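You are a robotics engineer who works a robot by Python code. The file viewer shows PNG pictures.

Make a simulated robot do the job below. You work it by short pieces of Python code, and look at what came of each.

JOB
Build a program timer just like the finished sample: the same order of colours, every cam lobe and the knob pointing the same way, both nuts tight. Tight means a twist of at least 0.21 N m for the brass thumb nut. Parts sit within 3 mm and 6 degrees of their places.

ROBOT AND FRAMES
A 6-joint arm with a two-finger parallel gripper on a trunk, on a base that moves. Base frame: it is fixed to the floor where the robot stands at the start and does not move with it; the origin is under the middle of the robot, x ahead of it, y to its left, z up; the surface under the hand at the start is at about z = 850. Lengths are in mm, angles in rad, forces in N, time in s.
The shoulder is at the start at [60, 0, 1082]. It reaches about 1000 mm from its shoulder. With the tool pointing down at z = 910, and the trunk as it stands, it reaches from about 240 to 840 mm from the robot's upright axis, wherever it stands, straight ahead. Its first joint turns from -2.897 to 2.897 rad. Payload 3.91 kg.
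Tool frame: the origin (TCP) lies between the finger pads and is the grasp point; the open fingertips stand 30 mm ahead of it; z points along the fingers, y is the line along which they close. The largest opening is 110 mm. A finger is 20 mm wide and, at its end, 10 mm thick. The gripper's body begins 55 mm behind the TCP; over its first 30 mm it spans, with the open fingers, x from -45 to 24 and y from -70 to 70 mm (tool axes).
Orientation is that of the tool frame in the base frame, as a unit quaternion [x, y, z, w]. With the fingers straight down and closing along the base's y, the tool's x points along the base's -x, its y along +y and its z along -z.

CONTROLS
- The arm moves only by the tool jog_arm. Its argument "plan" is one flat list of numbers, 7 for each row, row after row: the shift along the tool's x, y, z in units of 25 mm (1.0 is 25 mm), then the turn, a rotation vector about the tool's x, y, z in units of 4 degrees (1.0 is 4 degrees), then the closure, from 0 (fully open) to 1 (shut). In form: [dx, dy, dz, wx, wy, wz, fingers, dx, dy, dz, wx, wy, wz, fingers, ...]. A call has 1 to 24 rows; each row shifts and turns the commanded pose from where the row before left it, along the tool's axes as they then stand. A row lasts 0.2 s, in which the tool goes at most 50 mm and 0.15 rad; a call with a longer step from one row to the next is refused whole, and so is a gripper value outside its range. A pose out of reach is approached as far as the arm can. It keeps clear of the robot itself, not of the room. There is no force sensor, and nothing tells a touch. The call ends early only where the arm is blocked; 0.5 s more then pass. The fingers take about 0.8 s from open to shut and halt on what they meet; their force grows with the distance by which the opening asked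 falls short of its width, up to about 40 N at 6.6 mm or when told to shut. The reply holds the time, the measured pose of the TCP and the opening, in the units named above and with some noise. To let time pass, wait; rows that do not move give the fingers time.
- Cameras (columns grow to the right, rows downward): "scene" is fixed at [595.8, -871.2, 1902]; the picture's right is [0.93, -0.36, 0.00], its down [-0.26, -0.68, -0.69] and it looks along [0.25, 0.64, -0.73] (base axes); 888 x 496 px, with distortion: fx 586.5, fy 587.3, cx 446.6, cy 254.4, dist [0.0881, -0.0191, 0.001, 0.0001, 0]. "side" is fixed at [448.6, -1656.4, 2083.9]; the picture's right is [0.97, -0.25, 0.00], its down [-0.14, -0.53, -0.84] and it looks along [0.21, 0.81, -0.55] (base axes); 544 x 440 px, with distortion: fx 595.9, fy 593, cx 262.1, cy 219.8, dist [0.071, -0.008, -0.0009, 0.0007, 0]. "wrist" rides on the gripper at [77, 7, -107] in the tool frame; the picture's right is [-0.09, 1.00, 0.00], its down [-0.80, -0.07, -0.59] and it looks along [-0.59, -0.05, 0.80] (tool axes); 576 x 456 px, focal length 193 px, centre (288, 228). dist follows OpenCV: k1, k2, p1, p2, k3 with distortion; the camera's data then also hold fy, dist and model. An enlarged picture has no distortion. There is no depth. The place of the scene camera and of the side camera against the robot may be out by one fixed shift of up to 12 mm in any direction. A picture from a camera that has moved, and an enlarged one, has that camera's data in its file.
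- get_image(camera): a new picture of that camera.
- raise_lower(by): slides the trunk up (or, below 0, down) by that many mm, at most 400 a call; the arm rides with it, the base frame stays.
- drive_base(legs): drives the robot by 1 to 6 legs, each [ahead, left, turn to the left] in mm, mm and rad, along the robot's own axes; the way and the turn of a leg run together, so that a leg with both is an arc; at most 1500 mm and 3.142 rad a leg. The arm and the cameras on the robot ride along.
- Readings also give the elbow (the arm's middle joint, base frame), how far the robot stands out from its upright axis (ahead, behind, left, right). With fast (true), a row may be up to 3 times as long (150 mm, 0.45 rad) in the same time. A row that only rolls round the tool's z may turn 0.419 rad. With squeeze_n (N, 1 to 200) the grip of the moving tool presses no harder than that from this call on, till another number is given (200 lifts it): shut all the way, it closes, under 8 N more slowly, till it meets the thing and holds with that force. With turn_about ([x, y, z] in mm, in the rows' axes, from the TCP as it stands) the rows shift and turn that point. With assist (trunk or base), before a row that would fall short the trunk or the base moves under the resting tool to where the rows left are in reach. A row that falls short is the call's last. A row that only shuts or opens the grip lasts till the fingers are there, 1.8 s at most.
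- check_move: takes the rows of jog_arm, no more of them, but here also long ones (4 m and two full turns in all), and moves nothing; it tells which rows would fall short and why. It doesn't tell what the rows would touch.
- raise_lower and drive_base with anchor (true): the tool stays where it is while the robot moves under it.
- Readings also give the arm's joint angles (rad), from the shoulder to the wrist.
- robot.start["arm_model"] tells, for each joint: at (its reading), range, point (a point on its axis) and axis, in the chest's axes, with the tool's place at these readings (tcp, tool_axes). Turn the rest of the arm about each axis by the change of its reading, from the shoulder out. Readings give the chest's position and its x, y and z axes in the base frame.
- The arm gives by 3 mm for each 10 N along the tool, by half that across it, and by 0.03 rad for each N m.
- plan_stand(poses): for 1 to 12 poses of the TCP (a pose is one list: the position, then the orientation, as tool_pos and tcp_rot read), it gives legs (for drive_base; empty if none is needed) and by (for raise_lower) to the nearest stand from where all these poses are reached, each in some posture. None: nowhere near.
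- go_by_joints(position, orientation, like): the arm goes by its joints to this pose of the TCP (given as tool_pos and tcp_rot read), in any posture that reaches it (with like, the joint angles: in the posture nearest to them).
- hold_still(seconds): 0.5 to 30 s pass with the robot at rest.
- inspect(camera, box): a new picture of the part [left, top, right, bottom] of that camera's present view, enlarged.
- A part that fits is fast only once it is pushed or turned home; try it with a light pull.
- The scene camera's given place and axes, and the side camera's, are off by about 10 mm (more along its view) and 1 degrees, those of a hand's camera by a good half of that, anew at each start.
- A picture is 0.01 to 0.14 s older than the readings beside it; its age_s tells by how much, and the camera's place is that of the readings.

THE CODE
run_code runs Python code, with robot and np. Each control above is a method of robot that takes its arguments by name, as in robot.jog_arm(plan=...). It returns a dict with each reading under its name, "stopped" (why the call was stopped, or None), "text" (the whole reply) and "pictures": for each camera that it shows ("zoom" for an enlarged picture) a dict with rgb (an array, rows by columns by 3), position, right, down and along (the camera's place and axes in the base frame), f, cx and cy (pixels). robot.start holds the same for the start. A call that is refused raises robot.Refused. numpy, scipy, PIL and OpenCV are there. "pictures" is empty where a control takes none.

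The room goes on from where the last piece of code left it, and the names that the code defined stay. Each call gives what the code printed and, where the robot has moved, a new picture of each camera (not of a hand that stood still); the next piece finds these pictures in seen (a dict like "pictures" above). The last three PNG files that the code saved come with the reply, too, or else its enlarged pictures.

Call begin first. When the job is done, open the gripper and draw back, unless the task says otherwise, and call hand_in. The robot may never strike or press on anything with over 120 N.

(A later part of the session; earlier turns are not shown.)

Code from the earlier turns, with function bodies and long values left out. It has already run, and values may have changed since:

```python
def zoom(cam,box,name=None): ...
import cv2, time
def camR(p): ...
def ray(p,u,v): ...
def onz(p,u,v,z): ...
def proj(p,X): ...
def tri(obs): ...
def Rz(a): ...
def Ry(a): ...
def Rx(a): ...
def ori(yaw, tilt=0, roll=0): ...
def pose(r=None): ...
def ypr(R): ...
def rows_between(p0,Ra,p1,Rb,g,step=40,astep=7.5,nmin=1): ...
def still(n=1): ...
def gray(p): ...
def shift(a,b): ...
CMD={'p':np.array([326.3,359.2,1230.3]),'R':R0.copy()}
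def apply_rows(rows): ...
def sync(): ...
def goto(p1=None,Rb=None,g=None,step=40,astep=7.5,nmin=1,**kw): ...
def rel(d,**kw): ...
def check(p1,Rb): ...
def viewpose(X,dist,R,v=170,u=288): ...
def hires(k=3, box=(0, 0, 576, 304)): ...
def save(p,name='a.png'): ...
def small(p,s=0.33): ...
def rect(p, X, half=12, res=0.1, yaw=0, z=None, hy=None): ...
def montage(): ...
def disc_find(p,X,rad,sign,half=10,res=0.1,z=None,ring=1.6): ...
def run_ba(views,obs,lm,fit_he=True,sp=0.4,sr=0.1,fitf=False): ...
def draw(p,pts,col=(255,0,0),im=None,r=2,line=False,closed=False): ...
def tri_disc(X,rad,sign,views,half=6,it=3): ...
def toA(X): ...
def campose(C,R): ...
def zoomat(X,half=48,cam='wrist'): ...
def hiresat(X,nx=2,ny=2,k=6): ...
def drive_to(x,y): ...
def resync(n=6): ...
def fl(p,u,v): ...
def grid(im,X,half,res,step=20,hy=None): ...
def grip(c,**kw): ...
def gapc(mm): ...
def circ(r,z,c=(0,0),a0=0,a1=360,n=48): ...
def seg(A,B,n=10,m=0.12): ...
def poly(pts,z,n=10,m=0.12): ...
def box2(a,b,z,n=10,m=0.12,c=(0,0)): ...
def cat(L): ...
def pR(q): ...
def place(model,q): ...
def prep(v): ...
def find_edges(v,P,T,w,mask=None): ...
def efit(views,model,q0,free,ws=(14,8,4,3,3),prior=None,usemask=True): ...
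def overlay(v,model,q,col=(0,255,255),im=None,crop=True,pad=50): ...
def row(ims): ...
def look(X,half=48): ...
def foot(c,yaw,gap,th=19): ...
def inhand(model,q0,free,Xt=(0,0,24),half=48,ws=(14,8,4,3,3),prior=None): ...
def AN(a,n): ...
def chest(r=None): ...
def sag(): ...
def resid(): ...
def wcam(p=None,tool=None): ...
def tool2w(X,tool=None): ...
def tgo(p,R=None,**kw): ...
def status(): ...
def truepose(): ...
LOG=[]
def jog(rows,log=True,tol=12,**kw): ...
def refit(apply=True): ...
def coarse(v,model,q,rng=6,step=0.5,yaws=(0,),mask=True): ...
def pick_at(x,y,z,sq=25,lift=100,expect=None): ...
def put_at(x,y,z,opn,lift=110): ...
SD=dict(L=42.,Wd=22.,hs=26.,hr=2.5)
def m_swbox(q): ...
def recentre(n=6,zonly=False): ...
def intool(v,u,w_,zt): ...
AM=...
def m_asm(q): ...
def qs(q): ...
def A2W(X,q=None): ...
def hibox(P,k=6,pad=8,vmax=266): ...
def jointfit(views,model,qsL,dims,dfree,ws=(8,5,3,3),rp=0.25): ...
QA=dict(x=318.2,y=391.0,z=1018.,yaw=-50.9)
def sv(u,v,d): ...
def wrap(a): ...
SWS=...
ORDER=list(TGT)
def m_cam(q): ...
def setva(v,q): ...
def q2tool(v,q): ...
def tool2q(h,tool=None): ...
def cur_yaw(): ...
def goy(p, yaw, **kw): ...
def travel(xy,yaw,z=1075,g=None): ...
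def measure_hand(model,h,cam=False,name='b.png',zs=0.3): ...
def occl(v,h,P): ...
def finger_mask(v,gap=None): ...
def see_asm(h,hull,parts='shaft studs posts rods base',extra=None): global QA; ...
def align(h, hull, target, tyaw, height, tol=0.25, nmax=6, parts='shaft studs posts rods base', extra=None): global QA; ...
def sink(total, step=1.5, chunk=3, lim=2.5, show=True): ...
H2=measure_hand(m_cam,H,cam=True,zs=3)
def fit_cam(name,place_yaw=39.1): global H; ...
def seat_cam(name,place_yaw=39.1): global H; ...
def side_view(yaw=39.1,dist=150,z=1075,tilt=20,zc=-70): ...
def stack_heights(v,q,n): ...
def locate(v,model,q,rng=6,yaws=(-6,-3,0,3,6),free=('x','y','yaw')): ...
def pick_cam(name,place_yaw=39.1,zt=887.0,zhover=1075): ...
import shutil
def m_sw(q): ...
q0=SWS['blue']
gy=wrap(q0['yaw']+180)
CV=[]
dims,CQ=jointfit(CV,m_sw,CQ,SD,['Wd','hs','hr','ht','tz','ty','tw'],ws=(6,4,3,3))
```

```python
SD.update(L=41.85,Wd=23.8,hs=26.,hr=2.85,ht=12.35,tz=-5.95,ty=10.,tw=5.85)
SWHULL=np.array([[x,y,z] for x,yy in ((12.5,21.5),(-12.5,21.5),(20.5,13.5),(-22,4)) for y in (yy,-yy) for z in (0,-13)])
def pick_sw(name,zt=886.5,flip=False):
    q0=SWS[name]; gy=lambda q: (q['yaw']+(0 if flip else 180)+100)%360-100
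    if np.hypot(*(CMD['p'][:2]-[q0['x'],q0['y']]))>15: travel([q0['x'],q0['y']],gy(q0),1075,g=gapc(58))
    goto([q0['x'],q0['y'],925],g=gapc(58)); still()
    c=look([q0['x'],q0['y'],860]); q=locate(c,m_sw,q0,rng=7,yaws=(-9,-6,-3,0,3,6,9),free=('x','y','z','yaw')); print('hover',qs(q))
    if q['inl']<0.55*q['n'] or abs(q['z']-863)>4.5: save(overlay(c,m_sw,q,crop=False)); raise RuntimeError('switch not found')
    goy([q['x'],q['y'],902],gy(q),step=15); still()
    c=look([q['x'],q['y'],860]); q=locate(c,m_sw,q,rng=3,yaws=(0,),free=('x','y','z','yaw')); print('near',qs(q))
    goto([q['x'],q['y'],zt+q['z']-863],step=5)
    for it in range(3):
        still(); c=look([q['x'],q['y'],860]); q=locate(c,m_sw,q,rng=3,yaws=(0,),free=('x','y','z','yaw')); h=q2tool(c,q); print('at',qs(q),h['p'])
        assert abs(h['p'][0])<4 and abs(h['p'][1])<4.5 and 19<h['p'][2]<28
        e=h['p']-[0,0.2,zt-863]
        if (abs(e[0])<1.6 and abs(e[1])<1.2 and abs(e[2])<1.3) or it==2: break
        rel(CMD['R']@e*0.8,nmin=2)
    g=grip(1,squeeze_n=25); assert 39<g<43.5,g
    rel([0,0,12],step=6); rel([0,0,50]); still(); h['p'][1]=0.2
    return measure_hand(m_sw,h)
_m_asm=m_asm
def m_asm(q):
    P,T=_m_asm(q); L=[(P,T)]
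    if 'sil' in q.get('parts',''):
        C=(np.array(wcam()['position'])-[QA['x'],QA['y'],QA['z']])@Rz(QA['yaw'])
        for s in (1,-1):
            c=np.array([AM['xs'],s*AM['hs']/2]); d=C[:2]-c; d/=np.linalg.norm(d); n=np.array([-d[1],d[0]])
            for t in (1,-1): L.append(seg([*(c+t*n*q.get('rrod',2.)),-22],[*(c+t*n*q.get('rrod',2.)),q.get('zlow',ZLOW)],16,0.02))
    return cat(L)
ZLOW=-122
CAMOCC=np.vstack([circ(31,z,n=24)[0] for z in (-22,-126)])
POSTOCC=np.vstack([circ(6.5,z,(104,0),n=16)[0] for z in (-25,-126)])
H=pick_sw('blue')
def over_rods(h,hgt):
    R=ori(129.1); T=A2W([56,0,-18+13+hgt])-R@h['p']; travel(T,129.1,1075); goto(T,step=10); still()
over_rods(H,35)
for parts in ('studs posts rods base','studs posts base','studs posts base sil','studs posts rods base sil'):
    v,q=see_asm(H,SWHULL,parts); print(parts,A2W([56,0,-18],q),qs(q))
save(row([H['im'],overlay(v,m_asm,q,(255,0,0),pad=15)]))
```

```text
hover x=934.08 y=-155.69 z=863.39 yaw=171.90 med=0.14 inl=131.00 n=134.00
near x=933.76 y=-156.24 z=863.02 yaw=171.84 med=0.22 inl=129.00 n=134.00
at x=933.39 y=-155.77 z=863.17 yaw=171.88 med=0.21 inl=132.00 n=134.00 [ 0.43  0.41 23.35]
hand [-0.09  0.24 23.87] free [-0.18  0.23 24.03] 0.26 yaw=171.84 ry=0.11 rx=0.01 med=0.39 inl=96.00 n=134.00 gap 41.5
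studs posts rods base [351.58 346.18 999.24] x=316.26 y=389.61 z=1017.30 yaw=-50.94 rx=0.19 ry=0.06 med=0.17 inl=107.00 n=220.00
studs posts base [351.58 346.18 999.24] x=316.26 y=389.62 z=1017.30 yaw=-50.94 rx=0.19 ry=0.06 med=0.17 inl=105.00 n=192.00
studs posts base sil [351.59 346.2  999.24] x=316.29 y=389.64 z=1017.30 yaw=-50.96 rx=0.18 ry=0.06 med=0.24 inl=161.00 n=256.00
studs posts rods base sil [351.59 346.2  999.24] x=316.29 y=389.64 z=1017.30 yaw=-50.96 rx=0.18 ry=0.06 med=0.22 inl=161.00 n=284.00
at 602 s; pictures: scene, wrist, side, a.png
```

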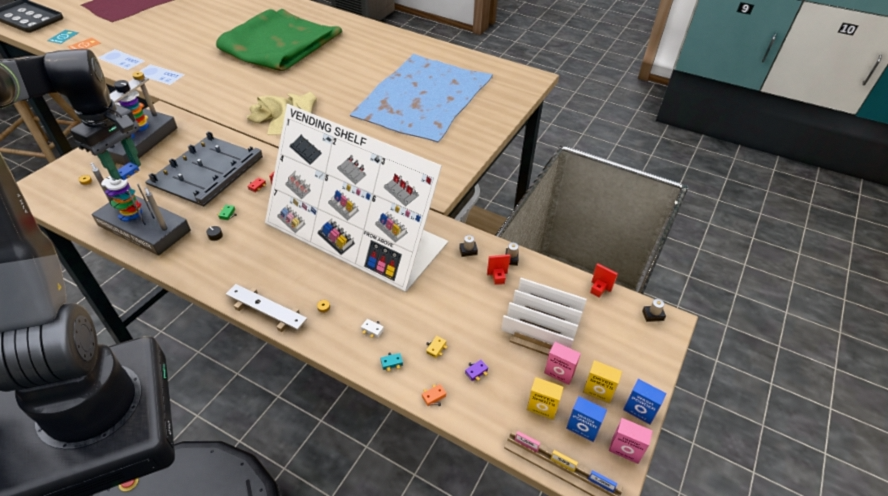

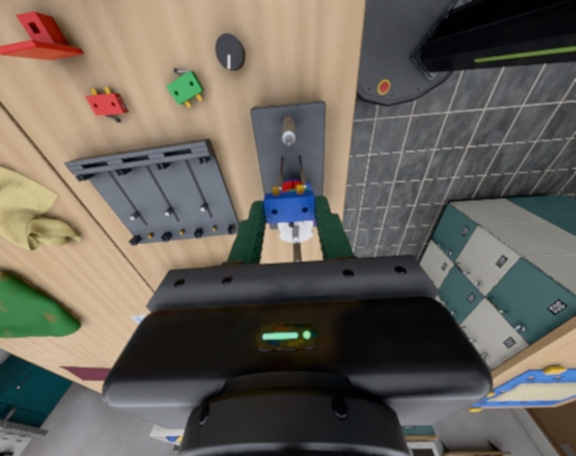

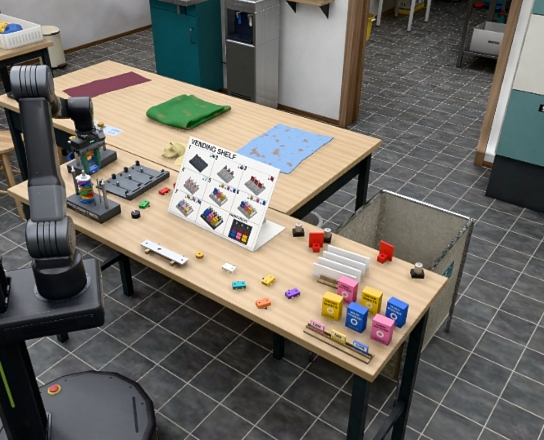

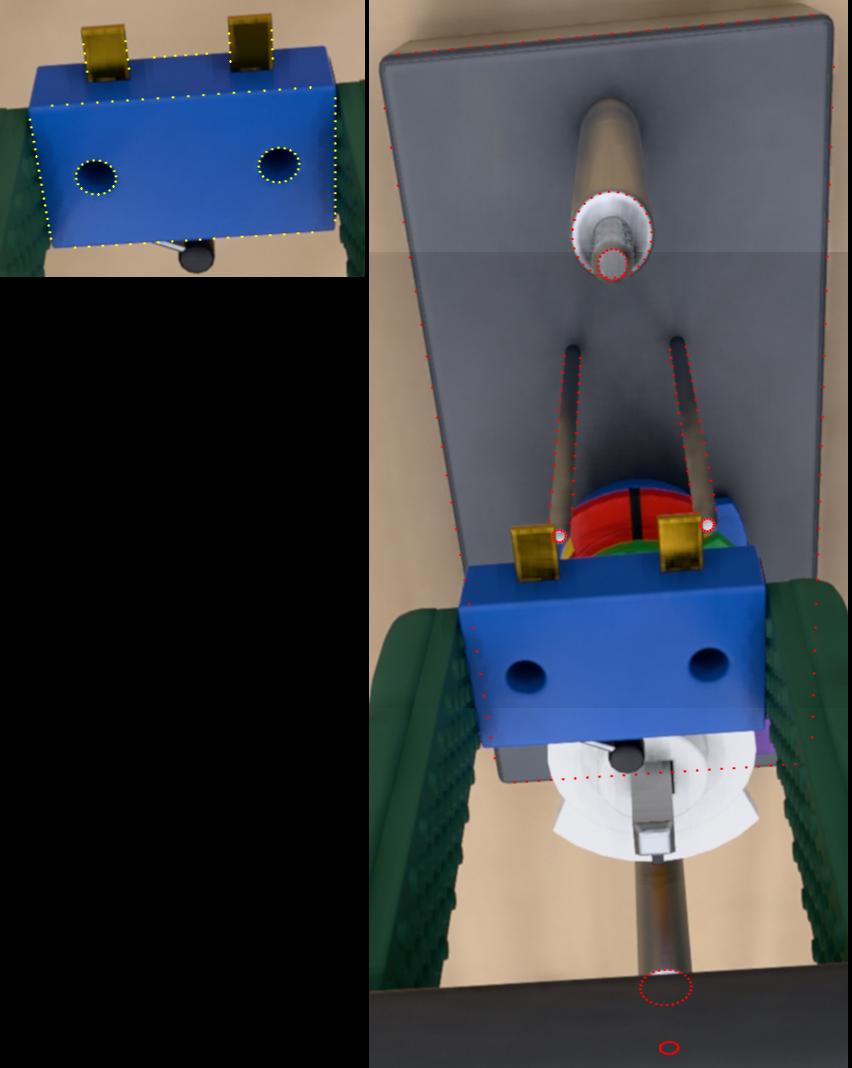

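```python
PS='shaft studs posts base sil'
def enter_sw(name):
    global ZLOW,H2
    i=ORDER.index(name); ZLOW=min(-122+13*i+4,-30)
    over_rods(H,4)
    occ=[np.array([[x,y,z] for x in (34,77) for y in (-21.5,21.5) for z in (-126,-126+13*i)])] if i else None
    v,q,e=align(H,SWHULL,(56,0,-18),0,13+2.5,tol=0.45,nmax=6,parts=PS,extra=occ)
    assert np.hypot(*e[:2])<0.85
    ok=sink(7,chunk=2.4,step=1.2); still(); v,q=see_asm(H,SWHULL,PS,occ); H2=measure_hand(m_sw,H,zs=3); hq=tool2q(H2); T=A2W([56,0,-18],q)
    d=np.array([T[0]-hq['x'],T[1]-hq['y'],hq['z']-T[2]]); print('after entry: offset',d,'slip',H2['p']-H['p'])
    if not ok or d[2]>10.5 or np.linalg.norm(H2['p']-H['p'])>1.2 or abs(hq['ry'])>2.5:
        save(row([H2['im'],overlay(v,m_asm,q,(255,0,0),pad=15)])); raise RuntimeError('not entered')
    return q,d
def lower_sw(name,q,d):
    i=ORDER.index(name); rel([d[0]*.7,d[1]*.7,0])
    zt=max(q['z']-18-55+3.5,q['z']-126+13*(i+1)+H['p'][2]+0.8)
    ok=sink(CMD['p'][2]-zt,step=3,chunk=9,lim=3); status()
    if not ok: save(zoom('scene',[90,150,190,250])); raise RuntimeError('stuck')
    a=zoom('scene',[90,150,190,250])['rgb'][:,200:700]
    grip(gapc(52)); still(); goto([*CMD['p'][:2],1075],step=25); still()
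    v,q=see_asm(None,None,'shaft studs posts rods base'); X=A2W([56,0,-113+13*i],q)
    c=look(X); qc=efit(c,m_sw,dict(x=X[0],y=X[1],z=X[2],yaw=q['yaw']),['z','yaw'],ws=(6,4,3,3)); qf=efit(c,m_sw,qc,['x','y','z','yaw'],ws=(3,3))
    print(name,'seat error z',round(qc['z']-X[2],2),round(qf['z']-X[2],2),'yaw',round(wrap(qc['yaw']-q['yaw']),2),'asm',qs(q))
    save(row([a,overlay(c,m_sw,qc,(0,255,255),crop=False)]))
q,d=enter_sw('blue'); save(row([H2['im'],zoom('scene',[90,130,180,220])['rgb'][:,200:700]]))
```

```text
align 0 err [-3.11 -0.84 -0.89] yaw 0.0 | asm [ 316.05  390.06 1017.65  -50.95    0.19    0.04] 150 0.23
align 1 err [ 0.76 -0.24  0.37] yaw -0.01 | asm [ 316.81  389.83 1018.02  -50.96    0.18    0.05] 142 0.27
align 2 err [ 0.4   0.06 -0.04] yaw -0.0 | asm [ 317.05  389.93 1017.62  -50.95    0.18    0.05] 143 0.3
sink lag [-0.9 -0.4 -2. ]
hand [ 0.12  0.22 23.6 ] free [ 0.12  0.22 23.6 ] 0.26 yaw=-50.89 ry=0.23 rx=-0.14 med=0.26 inl=92.00 n=134.00 gap 41.5
after entry: offset [0.42 0.6  8.36] slip [ 0.21 -0.02 -0.27]
at 611 s; pictures: scene, wrist, side, a.png
```

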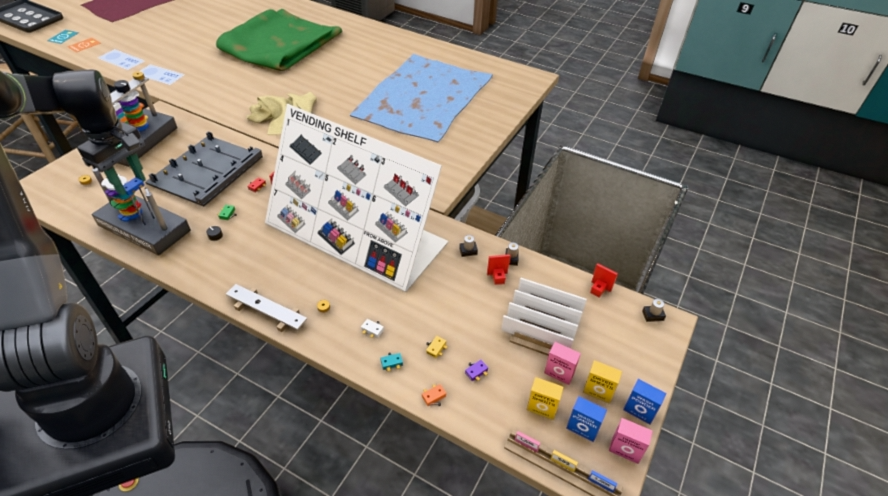

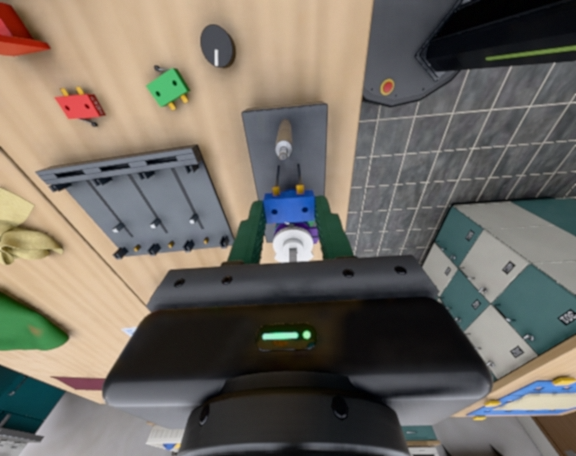

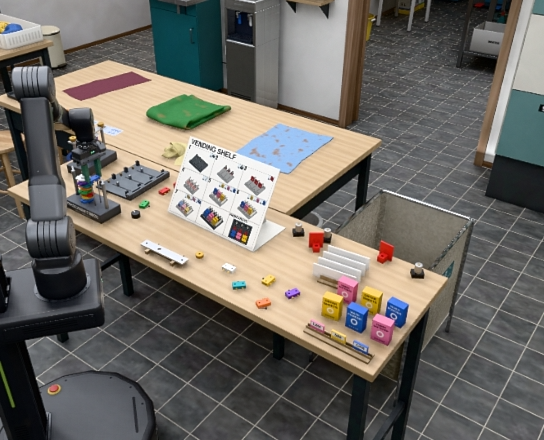

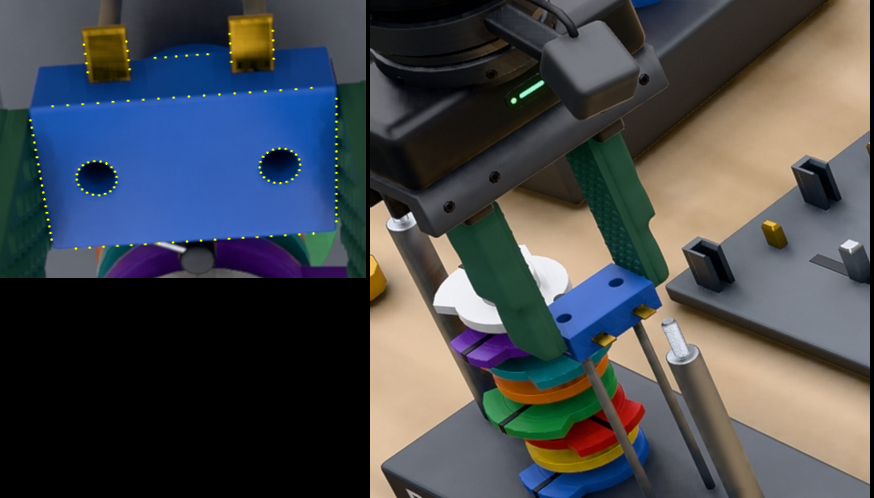

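```python
lower_sw('blue',q,d)
```

```text
sink lag [-0.4   0.5  -0.1   0.9  -0.    0.4   0.5   0.8  -0.7   0.71]
t 621.6 true [352.47 346.89 948.57] [129.1  -0.    0. ] sag [0. 0. 0.] res [ 0.03  0.31 -0.27] gap 41.5 q7 -0.798
blue seat error z 2.01 1.85 yaw 0.01 asm x=317.89 y=390.84 z=1017.38 yaw=-50.96 rx=0.21 ry=0.14 med=0.15 inl=174.00 n=240.00
at 625 s; pictures: scene, wrist, side, a.png
```

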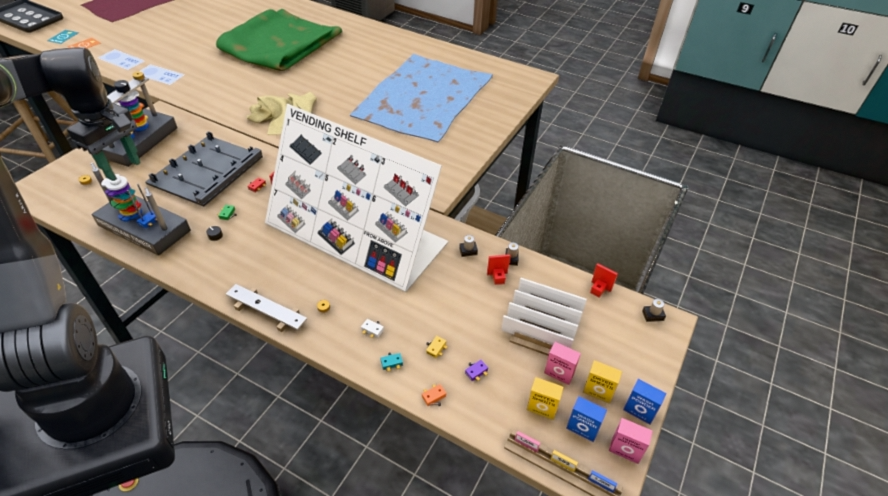

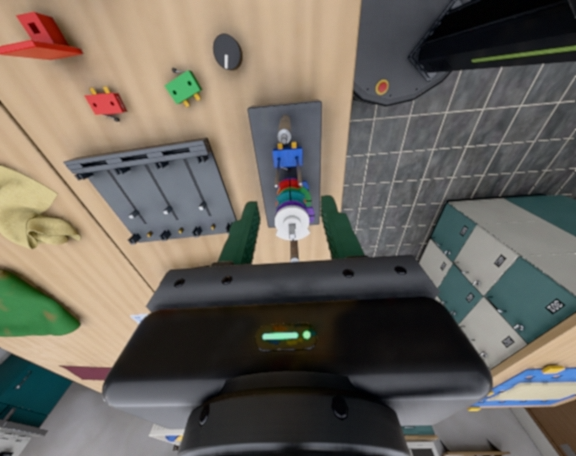

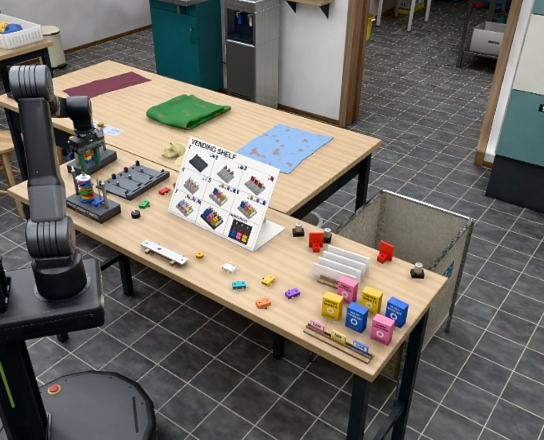

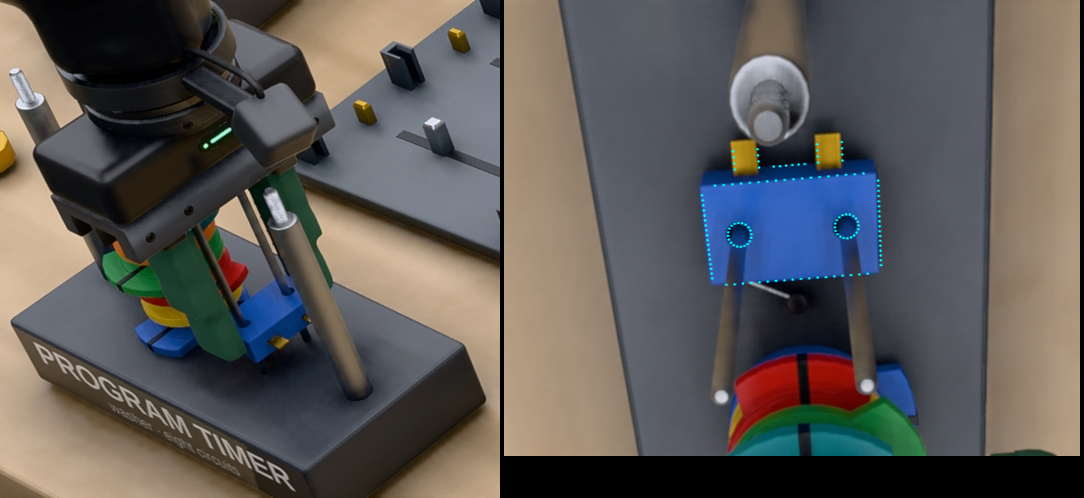

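```python
def fit_sw(name):
    global H
    H=pick_sw(name); q,d=enter_sw(name); lower_sw(name,q,d)
fit_sw('yellow')
save(zoom('scene',[105,185,185,235]),'b.png')
```

```text
hover x=861.97 y=-211.77 z=861.93 yaw=-51.84 med=0.15 inl=131.00 n=134.00
near x=861.64 y=-212.07 z=861.80 yaw=-51.59 med=0.16 inl=133.00 n=134.00
at x=862.10 y=-212.35 z=862.56 yaw=-51.59 med=0.24 inl=131.00 n=134.00 [ 0.51 -0.19 22.74]
hand [ 0.48  0.23 22.64] free [ 0.61  0.23 22.42] -0.06 yaw=-51.66 ry=0.03 rx=0.32 med=0.26 inl=89.00 n=134.00 gap 41.4
align 0 err [-0.72  0.24 -1.26] yaw -0.16 | asm [ 316.28  390.14 1017.77  -50.89   -0.11   -0.09] 82 0.15
align 1 err [-0.5   0.43 -0.29] yaw -0.16 | asm [ 315.78  390.57 1017.47  -50.88   -0.11   -0.11] 81 0.07
align 2 err [ 0.01 -0.76 -0.3 ] yaw -0.16 | asm [ 315.89  389.73 1017.47  -50.89   -0.11   -0.09] 84 0.15
align 3 err [ 0.66  0.46 -0.13] yaw -0.16 | asm [ 316.55  390.33 1017.64  -50.89   -0.12   -0.1 ] 89 0.1
align 4 err [-0.02 -0.23  0.38] yaw -0.17 | asm [ 316.4   390.01 1018.14  -50.89   -0.12   -0.1 ] 86 0.12
sink lag [0.4 2.  1.3]
hand [ 1.05  0.24 21.79] free [ 1.07  0.23 21.76] 0.33 yaw=-50.73 ry=0.29 rx=0.23 med=0.33 inl=89.00 n=134.00 gap 41.4
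after entry: offset [-0.81  0.04 10.49] slip [ 0.56  0.01 -0.85]
sink lag [-1.   -1.9   0.2  -0.8  -0.9   0.9  -0.5   0.5   0.3   0.29]
t 664.9 true [351.06 347.34 947.11] [129.1  -0.    0. ] sag [0. 0. 0.] res [-0.26  0.36 -0.61] gap 41.4 q7 -0.789
yellow seat error z 3.85 3.0 yaw 0.41 asm x=316.10 y=389.88 z=1018.24 yaw=-50.89 rx=-0.10 ry=-0.01 med=0.16 inl=177.00 n=240.00
at 668 s; pictures: scene, wrist, side, a.png, b.png
```

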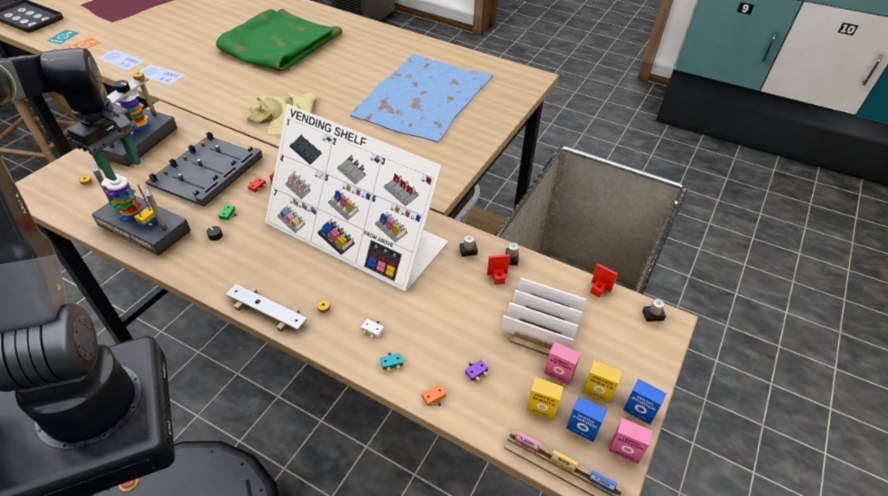

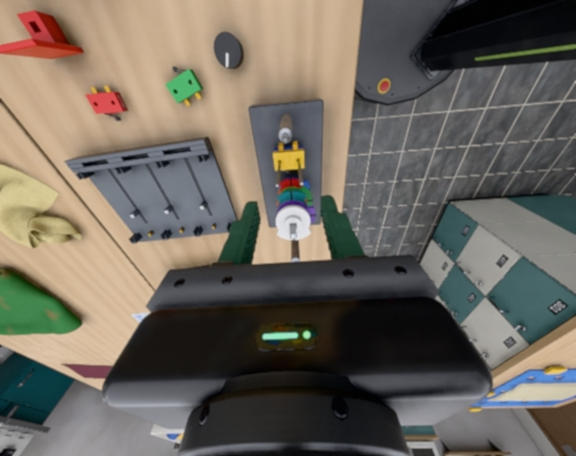

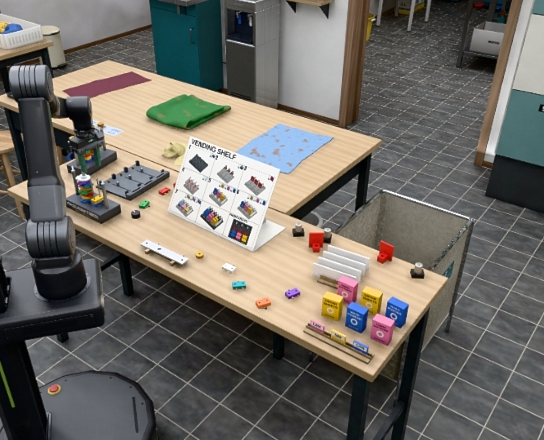

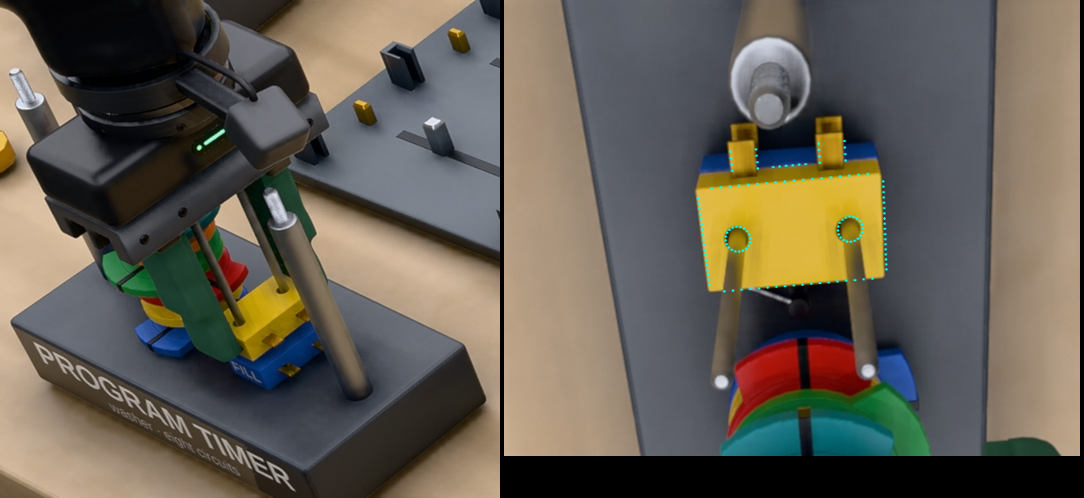

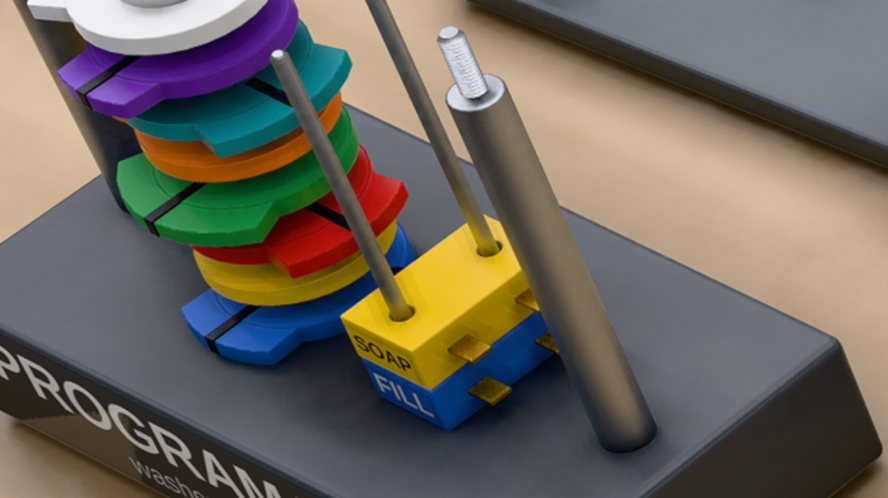

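```python
def m_swh(q):
    P,T=m_sw(q); k=~((np.abs(P[:,1])>20.5)&(np.abs(P[:,2])<0.1)); return P[k],T[k]
_mh=measure_hand
def measure_hand(model,h,cam=False,name='b.png',zs=0.3):
    return _mh(m_swh if model is m_sw else model,h,cam,name,zs)
travel(AN(10,600),-48,1075,g=gapc(58))
q0=SWS['red']; goto([q0['x'],q0['y'],1075]); goto([q0['x'],q0['y'],990]); still()
v=hires(2,(144,76,432,304)); X=[q0['x'],q0['y'],863]; im=rect(v,X,90,0.35)[0]
for F in foot(X,-48,58): cv2.polylines(im,[np.c_[(F[:,0]-X[0]+90)/.35,(X[1]+90-F[:,1])/.35].astype(np.int32)],True,(0,255,255),1)
save(grid(im,X,90,.35)); print(q0)
```

```text
{'x': np.float64(603.4045838320567), 'y': np.float64(439.5862011147101), 'z': 863.0, 'yaw': np.float64(-48.03935831688386)}
at 678 s; pictures: scene, wrist, side, a.png
```

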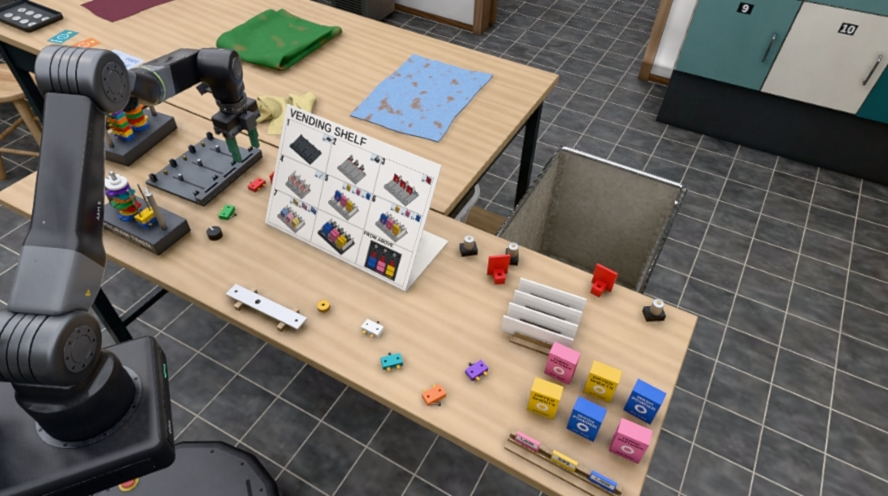

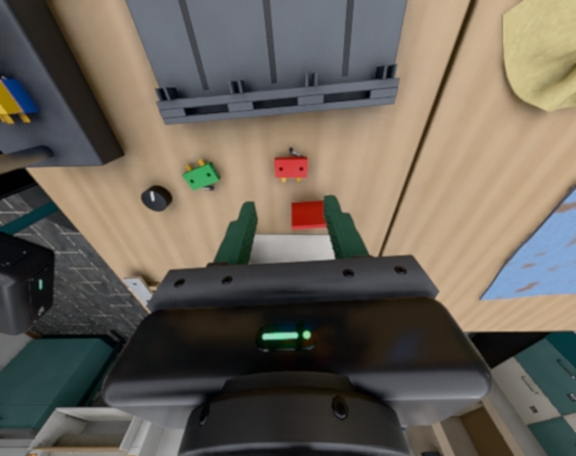

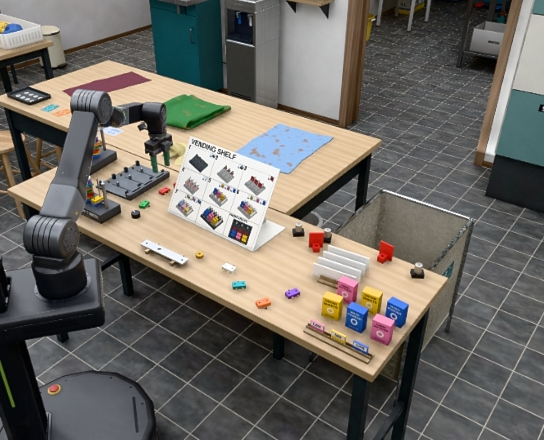

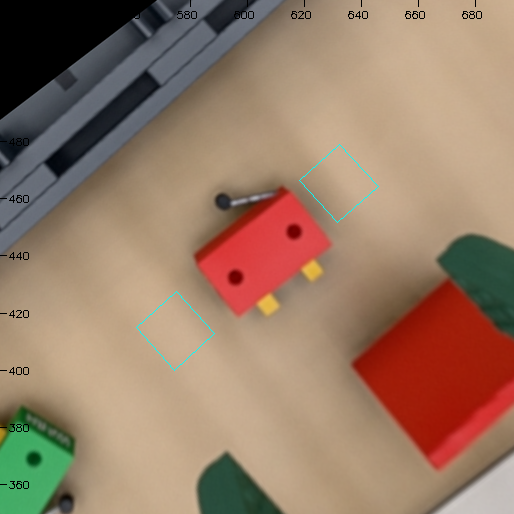

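```python
SWS['red'].update(x=606.3,y=440.3,yaw=-52)
_pick=pick_sw
def m_sw_any(q):
    P,T=m_sw(q); return P,T
H=pick_sw('red',flip=True)
goto([*CMD['p'][:2],1075]); goto([*AN(38,560),1075]); s=AN(330,520); goto([*s,1075],ori(-51)); 
put_at(*s,863+H['p'][2]+0.3,56,lift=80)
SWS['red']=dict(x=s[0],y=s[1],z=863.,yaw=-51.)
goy([*s,960],129)
fit_sw('red')
```

```text
hover x=607.72 y=442.03 z=861.98 yaw=-52.00 med=0.31 inl=115.00 n=134.00
near x=607.85 y=440.86 z=862.74 yaw=-51.72 med=0.30 inl=123.00 n=134.00
at x=607.65 y=441.75 z=862.99 yaw=-51.77 med=0.34 inl=117.00 n=134.00 [ 0.83  0.39 23.25]
hand [ 0.39  0.26 23.31] free [ 0.25  0.21 23.52] 0.15 yaw=-51.70 ry=0.29 rx=-0.40 med=0.24 inl=80.00 n=98.00 gap 41.4
put res [-0.14  0.43  0.79]
hover x=611.03 y=72.48 z=863.15 yaw=-50.56 med=0.19 inl=128.00 n=134.00
near x=610.02 y=71.35 z=863.38 yaw=-50.48 med=0.28 inl=132.00 n=134.00
at x=609.02 y=71.45 z=863.69 yaw=-50.55 med=0.33 inl=120.00 n=134.00 [-0.71  0.71 23.19]
hand [-1.01  0.22 23.17] free [-0.91  0.22 23.  ] -0.3 yaw=-50.73 ry=-0.18 rx=0.08 med=0.34 inl=92.00 n=98.00 gap 41.5
align 0 err [-0.23  0.28 -0.04] yaw 0.17 | asm [ 316.17  390.3  1019.67  -50.9     0.13    0.07] 85 0.13
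sink lag [ 0.3  0.3 -1.1]
hand [-0.67  0.22 22.6 ] free [-0.67  0.22 22.6 ] -0.14 yaw=-50.93 ry=-0.15 rx=-0.06 med=0.20 inl=96.00 n=98.00 gap 41.5
after entry: offset [-0.19  0.7  10.17] slip [ 0.35 -0.   -0.57]
sink lag [-0.7  -0.7  -0.3  -0.9  -1.1  -1.2   0.4  -1.    0.54]
t 730.2 true [352.41 346.41 955.47] [129.1  -0.    0. ] sag [0. 0. 0.] res [ 2.09 -0.31 -0.77] gap 41.5 q7 -0.796
red seat error z 1.28 1.94 yaw 0.22 asm x=316.88 y=390.57 z=1019.49 yaw=-50.92 rx=0.10 ry=0.10 med=0.17 inl=170.00 n=240.00
at 733 s; pictures: scene, wrist, side, a.png
```

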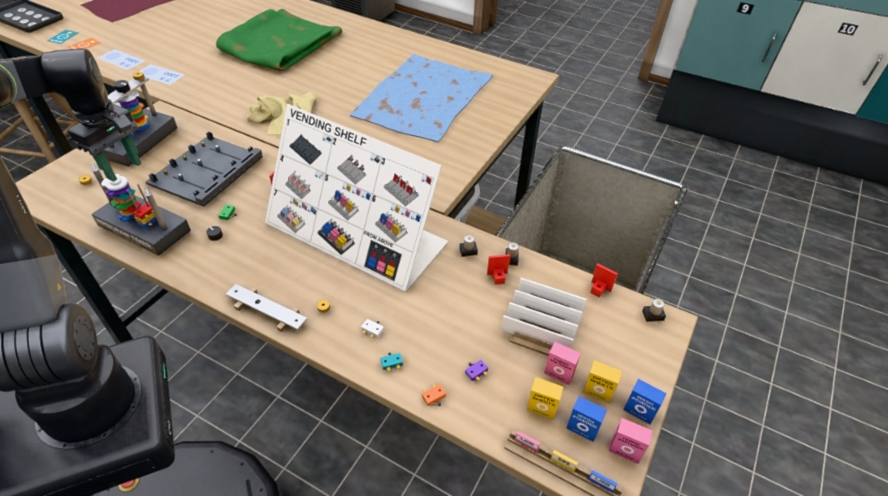

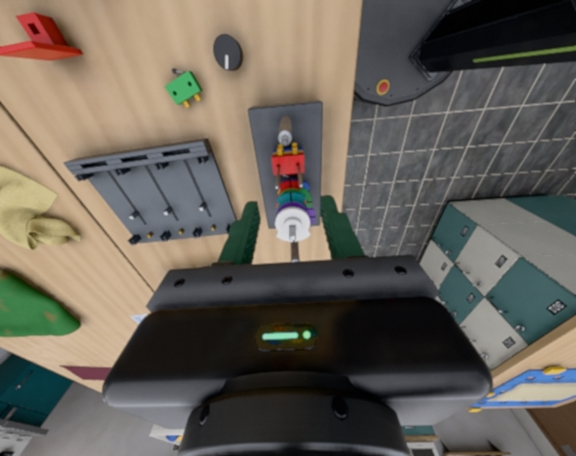

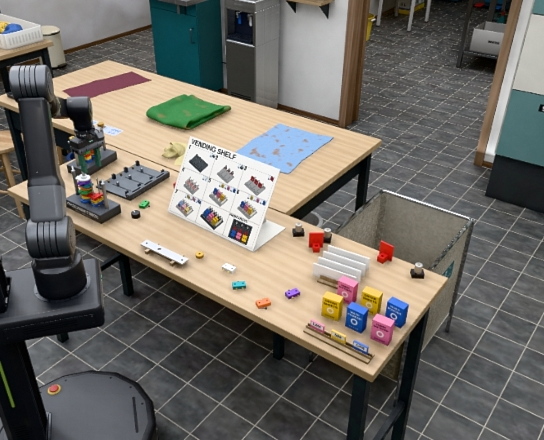

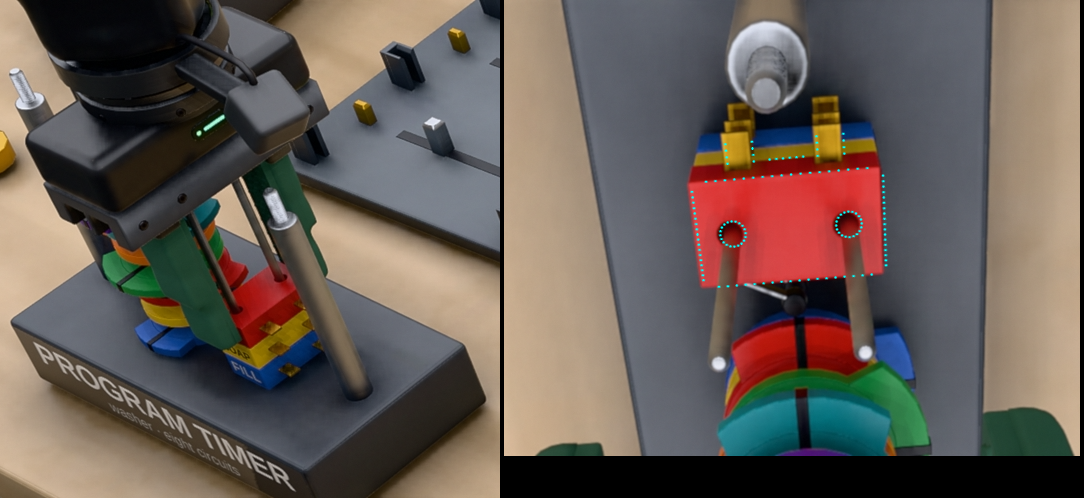

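```python
QA['z']=1018.3
fit_sw('green'); shutil.copy('a.png','b.png')
fit_sw('orange')
```

```text
hover x=519.48 y=358.98 z=866.65 yaw=148.03 med=0.18 inl=131.00 n=134.00
near x=520.25 y=360.20 z=866.28 yaw=148.23 med=0.30 inl=125.00 n=134.00
at x=520.24 y=359.76 z=865.19 yaw=148.24 med=0.29 inl=129.00 n=134.00 [-0.23 -0.38 24.59]
hand [-0.69  0.23 24.54] free [-0.57  0.23 24.34] 0.07 yaw=148.38 ry=0.13 rx=0.12 med=0.36 inl=91.00 n=98.00 gap 41.4
align 0 err [-0.59 -0.8  -0.64] yaw -0.2 | asm [ 315.47  389.41 1019.09  -50.75   -0.14   -0.07] 85 0.14
align 1 err [ 0.37  0.04 -0.09] yaw -0.2 | asm [ 315.85  389.46 1019.64  -50.75   -0.14   -0.07] 84 0.14
sink lag [ 0.1 -0.7  0.2]
hand [-0.37  0.22 23.94] free [-0.35  0.22 23.91] -0.09 yaw=-50.50 ry=-0.04 rx=0.15 med=0.27 inl=95.00 n=98.00 gap 41.4
after entry: offset [0.77 0.12 9.36] slip [ 0.32 -0.01 -0.6 ]
sink lag [-1.   -0.6  -0.3   0.7  -0.1  -1.9  -0.5  -0.19]
t 769.0 true [352.05 345.73 970.83] [129.1  -0.    0. ] sag [0. 0. 0.] res [ 1.55  1.07 -2.63] gap 41.4 q7 -0.789
green seat error z 0.25 1.13 yaw 0.1 asm x=315.81 y=389.53 z=1019.97 yaw=-50.74 rx=-0.07 ry=-0.05 med=0.15 inl=170.00 n=240.00
hover x=815.40 y=-316.93 z=866.93 yaw=99.38 med=0.18 inl=131.00 n=134.00
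near x=816.54 y=-315.62 z=865.72 yaw=99.79 med=0.24 inl=130.00 n=134.00
at x=817.89 y=-317.08 z=865.02 yaw=99.79 med=0.25 inl=130.00 n=134.00 [-1.65  1.09 24.2 ]
at x=818.28 y=-316.83 z=865.30 yaw=99.77 med=0.31 inl=129.00 n=134.00 [-0.14  0.8  23.36]
hand [ 0.46  0.24 23.37] free [ 0.39  0.23 23.48] 0.43 yaw=99.33 ry=0.34 rx=0.07 med=0.37 inl=90.00 n=98.00 gap 41.7
align 0 err [ 1.58 -0.3  -0.96] yaw -0.08 | asm [ 317.63  389.33 1020.08  -51.04    0.26   -0.1 ] 87 0.15
align 1 err [ 0.01  0.02 -0.11] yaw -0.08 | asm [ 317.64  389.35 1019.97  -51.04    0.26   -0.1 ] 84 0.15
sink lag [0.2 0.4 0.2]
hand [ 0.8   0.26 22.91] free [ 0.8   0.26 22.91] 0.43 yaw=-50.91 ry=0.43 rx=0.05 med=0.27 inl=91.00 n=98.00 gap 41.7
after entry: offset [ 0.33 -0.08  9.29] slip [ 0.34  0.03 -0.46]
sink lag [-0.2  -1.   -1.2  -1.9  -0.4  -0.05]
t 811.5 true [352.98 346.23 982.9 ] [129.1   0.    0. ] sag [0. 0. 0.] res [-0.68  1.17 -2.6 ] gap 41.7 q7 -0.798
orange seat error z 2.79 2.46 yaw 0.36 asm x=318.05 y=388.13 z=1018.85 yaw=-51.04 rx=0.20 ry=-0.00 med=0.16 inl=177.00 n=240.00
at 814 s; pictures: scene, wrist, side, b.png, a.png
```

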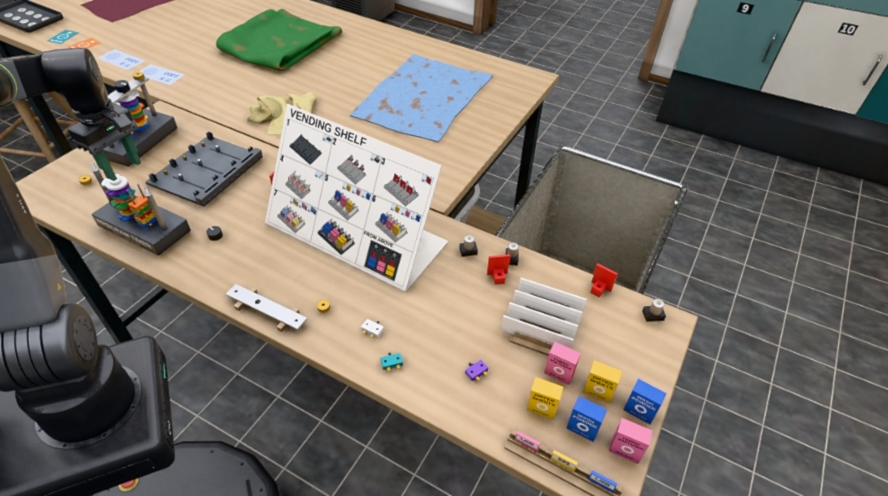

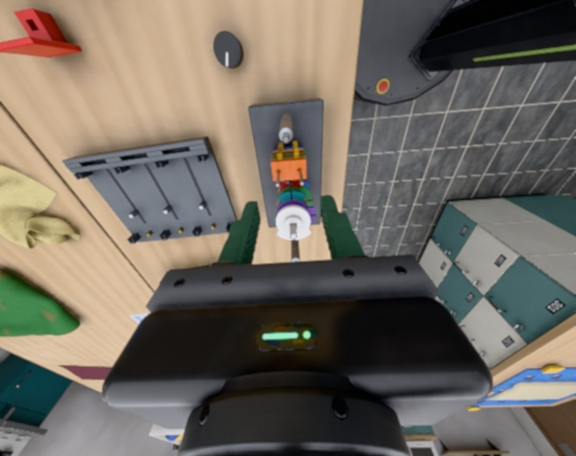

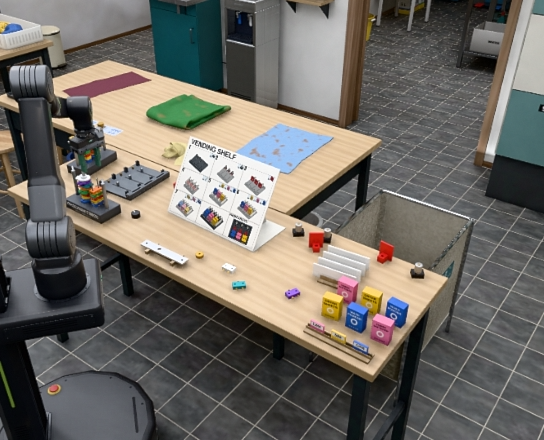

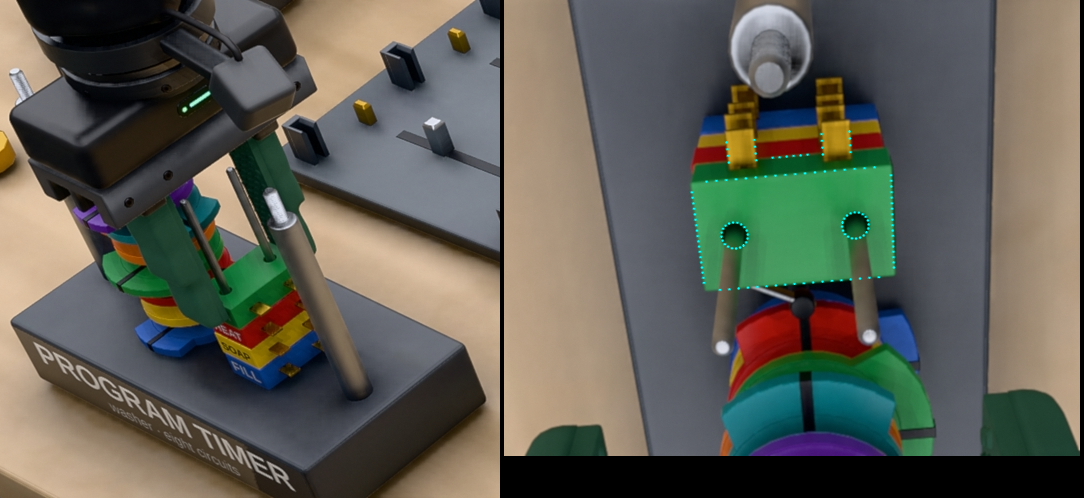

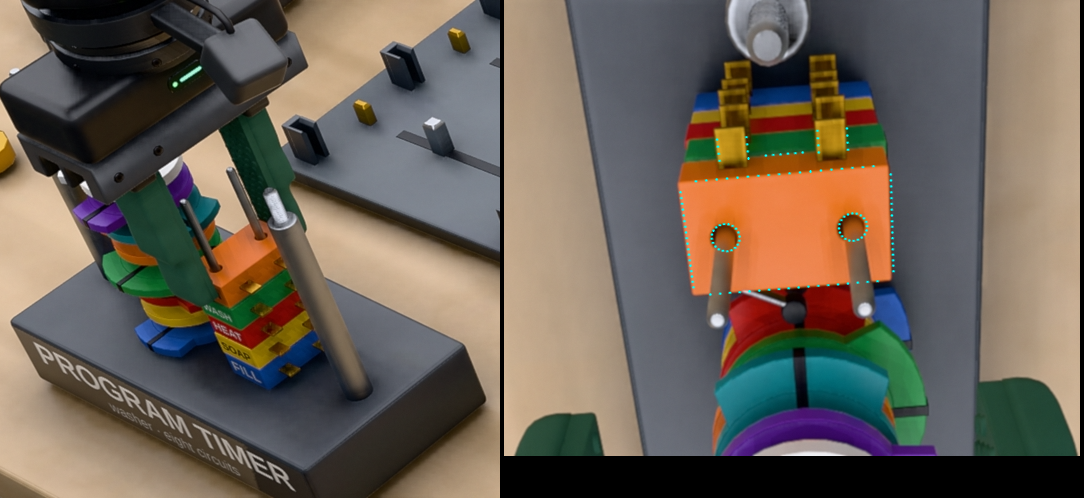

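```python
recentre(14); QA['z']=1017.8
fit_sw('teal'); fit_sw('purple'); shutil.copy('a.png','b.png')
fit_sw('white')
```

```text
recentre [ 0.14  0.46 -2.52]
hover x=765.02 y=-209.71 z=860.93 yaw=-95.80 med=0.18 inl=133.00 n=134.00
near x=763.69 y=-211.37 z=861.81 yaw=-96.02 med=0.20 inl=126.00 n=134.00
at x=764.48 y=-211.56 z=861.81 yaw=-96.09 med=0.31 inl=130.00 n=134.00 [ 0.11 -0.8  23.5 ]
hand [ 0.19  0.23 23.44] free [ 0.36  0.24 23.13] 0.0 yaw=-95.44 ry=-0.00 rx=0.07 med=0.39 inl=90.00 n=98.00 gap 41.5
align 0 err [-0.14  0.72 -2.31] yaw -0.39 | asm [ 317.42  390.01 1016.92  -50.94   -0.     -0.07] 84 0.13
align 1 err [-0.23 -0.11  0.83] yaw -0.39 | asm [ 317.2   389.9  1017.75  -50.94   -0.     -0.08] 84 0.1
sink lag [-0.3  0.3  0.3]
hand [ 0.29  0.22 23.25] free [ 0.3   0.2  23.25] 0.64 yaw=-50.77 ry=0.60 rx=0.35 med=0.35 inl=82.00 n=98.00 gap 41.5
after entry: offset [0.29 0.62 8.07] slip [ 0.1  -0.01 -0.19]
sink lag [-0.5  -0.5   0.5  -0.3   0.61]
t 846.4 true [352.98 347.25 993.72] [129.1  -0.    0. ] sag [0. 0. 0.] res [ 0.42 -0.55 -0.02] gap 41.5 q7 -0.794
teal seat error z 0.08 1.34 yaw 0.69 asm x=317.46 y=389.33 z=1018.96 yaw=-50.92 rx=0.04 ry=0.00 med=0.15 inl=176.00 n=240.00
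hover x=918.57 y=-293.85 z=863.86 yaw=-74.55 med=0.24 inl=133.00 n=134.00
near x=919.08 y=-294.24 z=863.10 yaw=-74.56 med=0.25 inl=134.00 n=134.00
at x=918.07 y=-294.34 z=863.30 yaw=-74.56 med=0.33 inl=131.00 n=134.00 [-0.18  1.   23.3 ]
hand [-0.1   0.24 23.33] free [-0.16  0.23 23.43] -0.29 yaw=-74.59 ry=-0.25 rx=0.01 med=0.23 inl=92.00 n=98.00 gap 41.8
align 0 err [ 0.06 -0.29 -1.12] yaw -0.03 | asm [ 317.28  389.63 1018.23  -50.98    0.27    0.1 ] 85 0.18
sink lag [ 0.1 -0.9 -1.6]
hand [-0.02  0.21 23.27] free [-0.03  0.21 23.29] 0.19 yaw=-51.02 ry=0.12 rx=0.11 med=0.24 inl=96.00 n=98.00 gap 41.8
after entry: offset [-0.39 -0.55  9.9 ] slip [ 0.09 -0.03 -0.06]
sink lag [0.6  0.6  2.57]
t 879.3 true [ 352.46  346.11 1007.1 ] [129.1  -0.    0. ] sag [0. 0. 0.] res [-0.06  2.29  0.2 ] gap 41.8 q7 -0.792
purple seat error z 3.08 0.98 yaw 0.1 asm x=317.21 y=388.65 z=1017.30 yaw=-50.96 rx=-0.17 ry=0.04 med=0.16 inl=177.00 n=240.00
hover x=752.77 y=-118.06 z=863.35 yaw=219.28 med=0.23 inl=121.00 n=134.00
near x=753.43 y=-118.77 z=863.04 yaw=219.62 med=0.25 inl=127.00 n=134.00
at x=754.43 y=-117.94 z=863.57 yaw=219.59 med=0.29 inl=123.00 n=134.00 [-1.29  0.01 22.97]
hand [-1.73  0.23 22.97] free [-1.74  0.23 22.98] 0.7 yaw=-140.72 ry=0.66 rx=0.10 med=0.29 inl=79.00 n=98.00 gap 41.5
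align 0 err [-0.42 -0.57 -1.89] yaw -0.13 | asm [ 316.9   389.09 1017.83  -51.03   -0.06    0.  ] 91 0.12
align 1 err [-0.13 -0.48 -0.66] yaw -0.12 | asm [ 316.77  388.61 1017.16  -51.02   -0.06   -0.01] 82 0.15
align 2 err [ 0.42  0.63 -0.49] yaw -0.13 | asm [ 317.22  389.34 1017.35  -51.03   -0.06    0.  ] 82 0.13
align 3 err [-0.3  -0.06  0.13] yaw -0.12 | asm [ 316.84  389.15 1017.95  -51.02   -0.06   -0.  ] 84 0.13
sink lag [-1.1  0.5 -0. ]
hand [-1.27  0.23 22.22] free [-1.26  0.23 22.2 ] 0.46 yaw=-50.92 ry=0.49 rx=0.08 med=0.24 inl=84.00 n=98.00 gap 41.5
after entry: offset [-0.56  0.8   9.58] slip [ 0.46 -0.   -0.75]
sink lag [-0.5   0.16]
t 911.2 true [ 353.24  345.03 1019.15] [129.1  -0.    0. ] sag [0. 0. 0.] res [ 0.96  1.07 -0.95] gap 41.5 q7 -0.798
white seat error z 1.27 1.98 yaw 0.67 asm x=317.68 y=389.67 z=1018.28 yaw=-51.01 rx=0.00 ry=0.05 med=0.20 inl=167.00 n=240.00
at 914 s; pictures: scene, wrist, side, b.png, a.png
```

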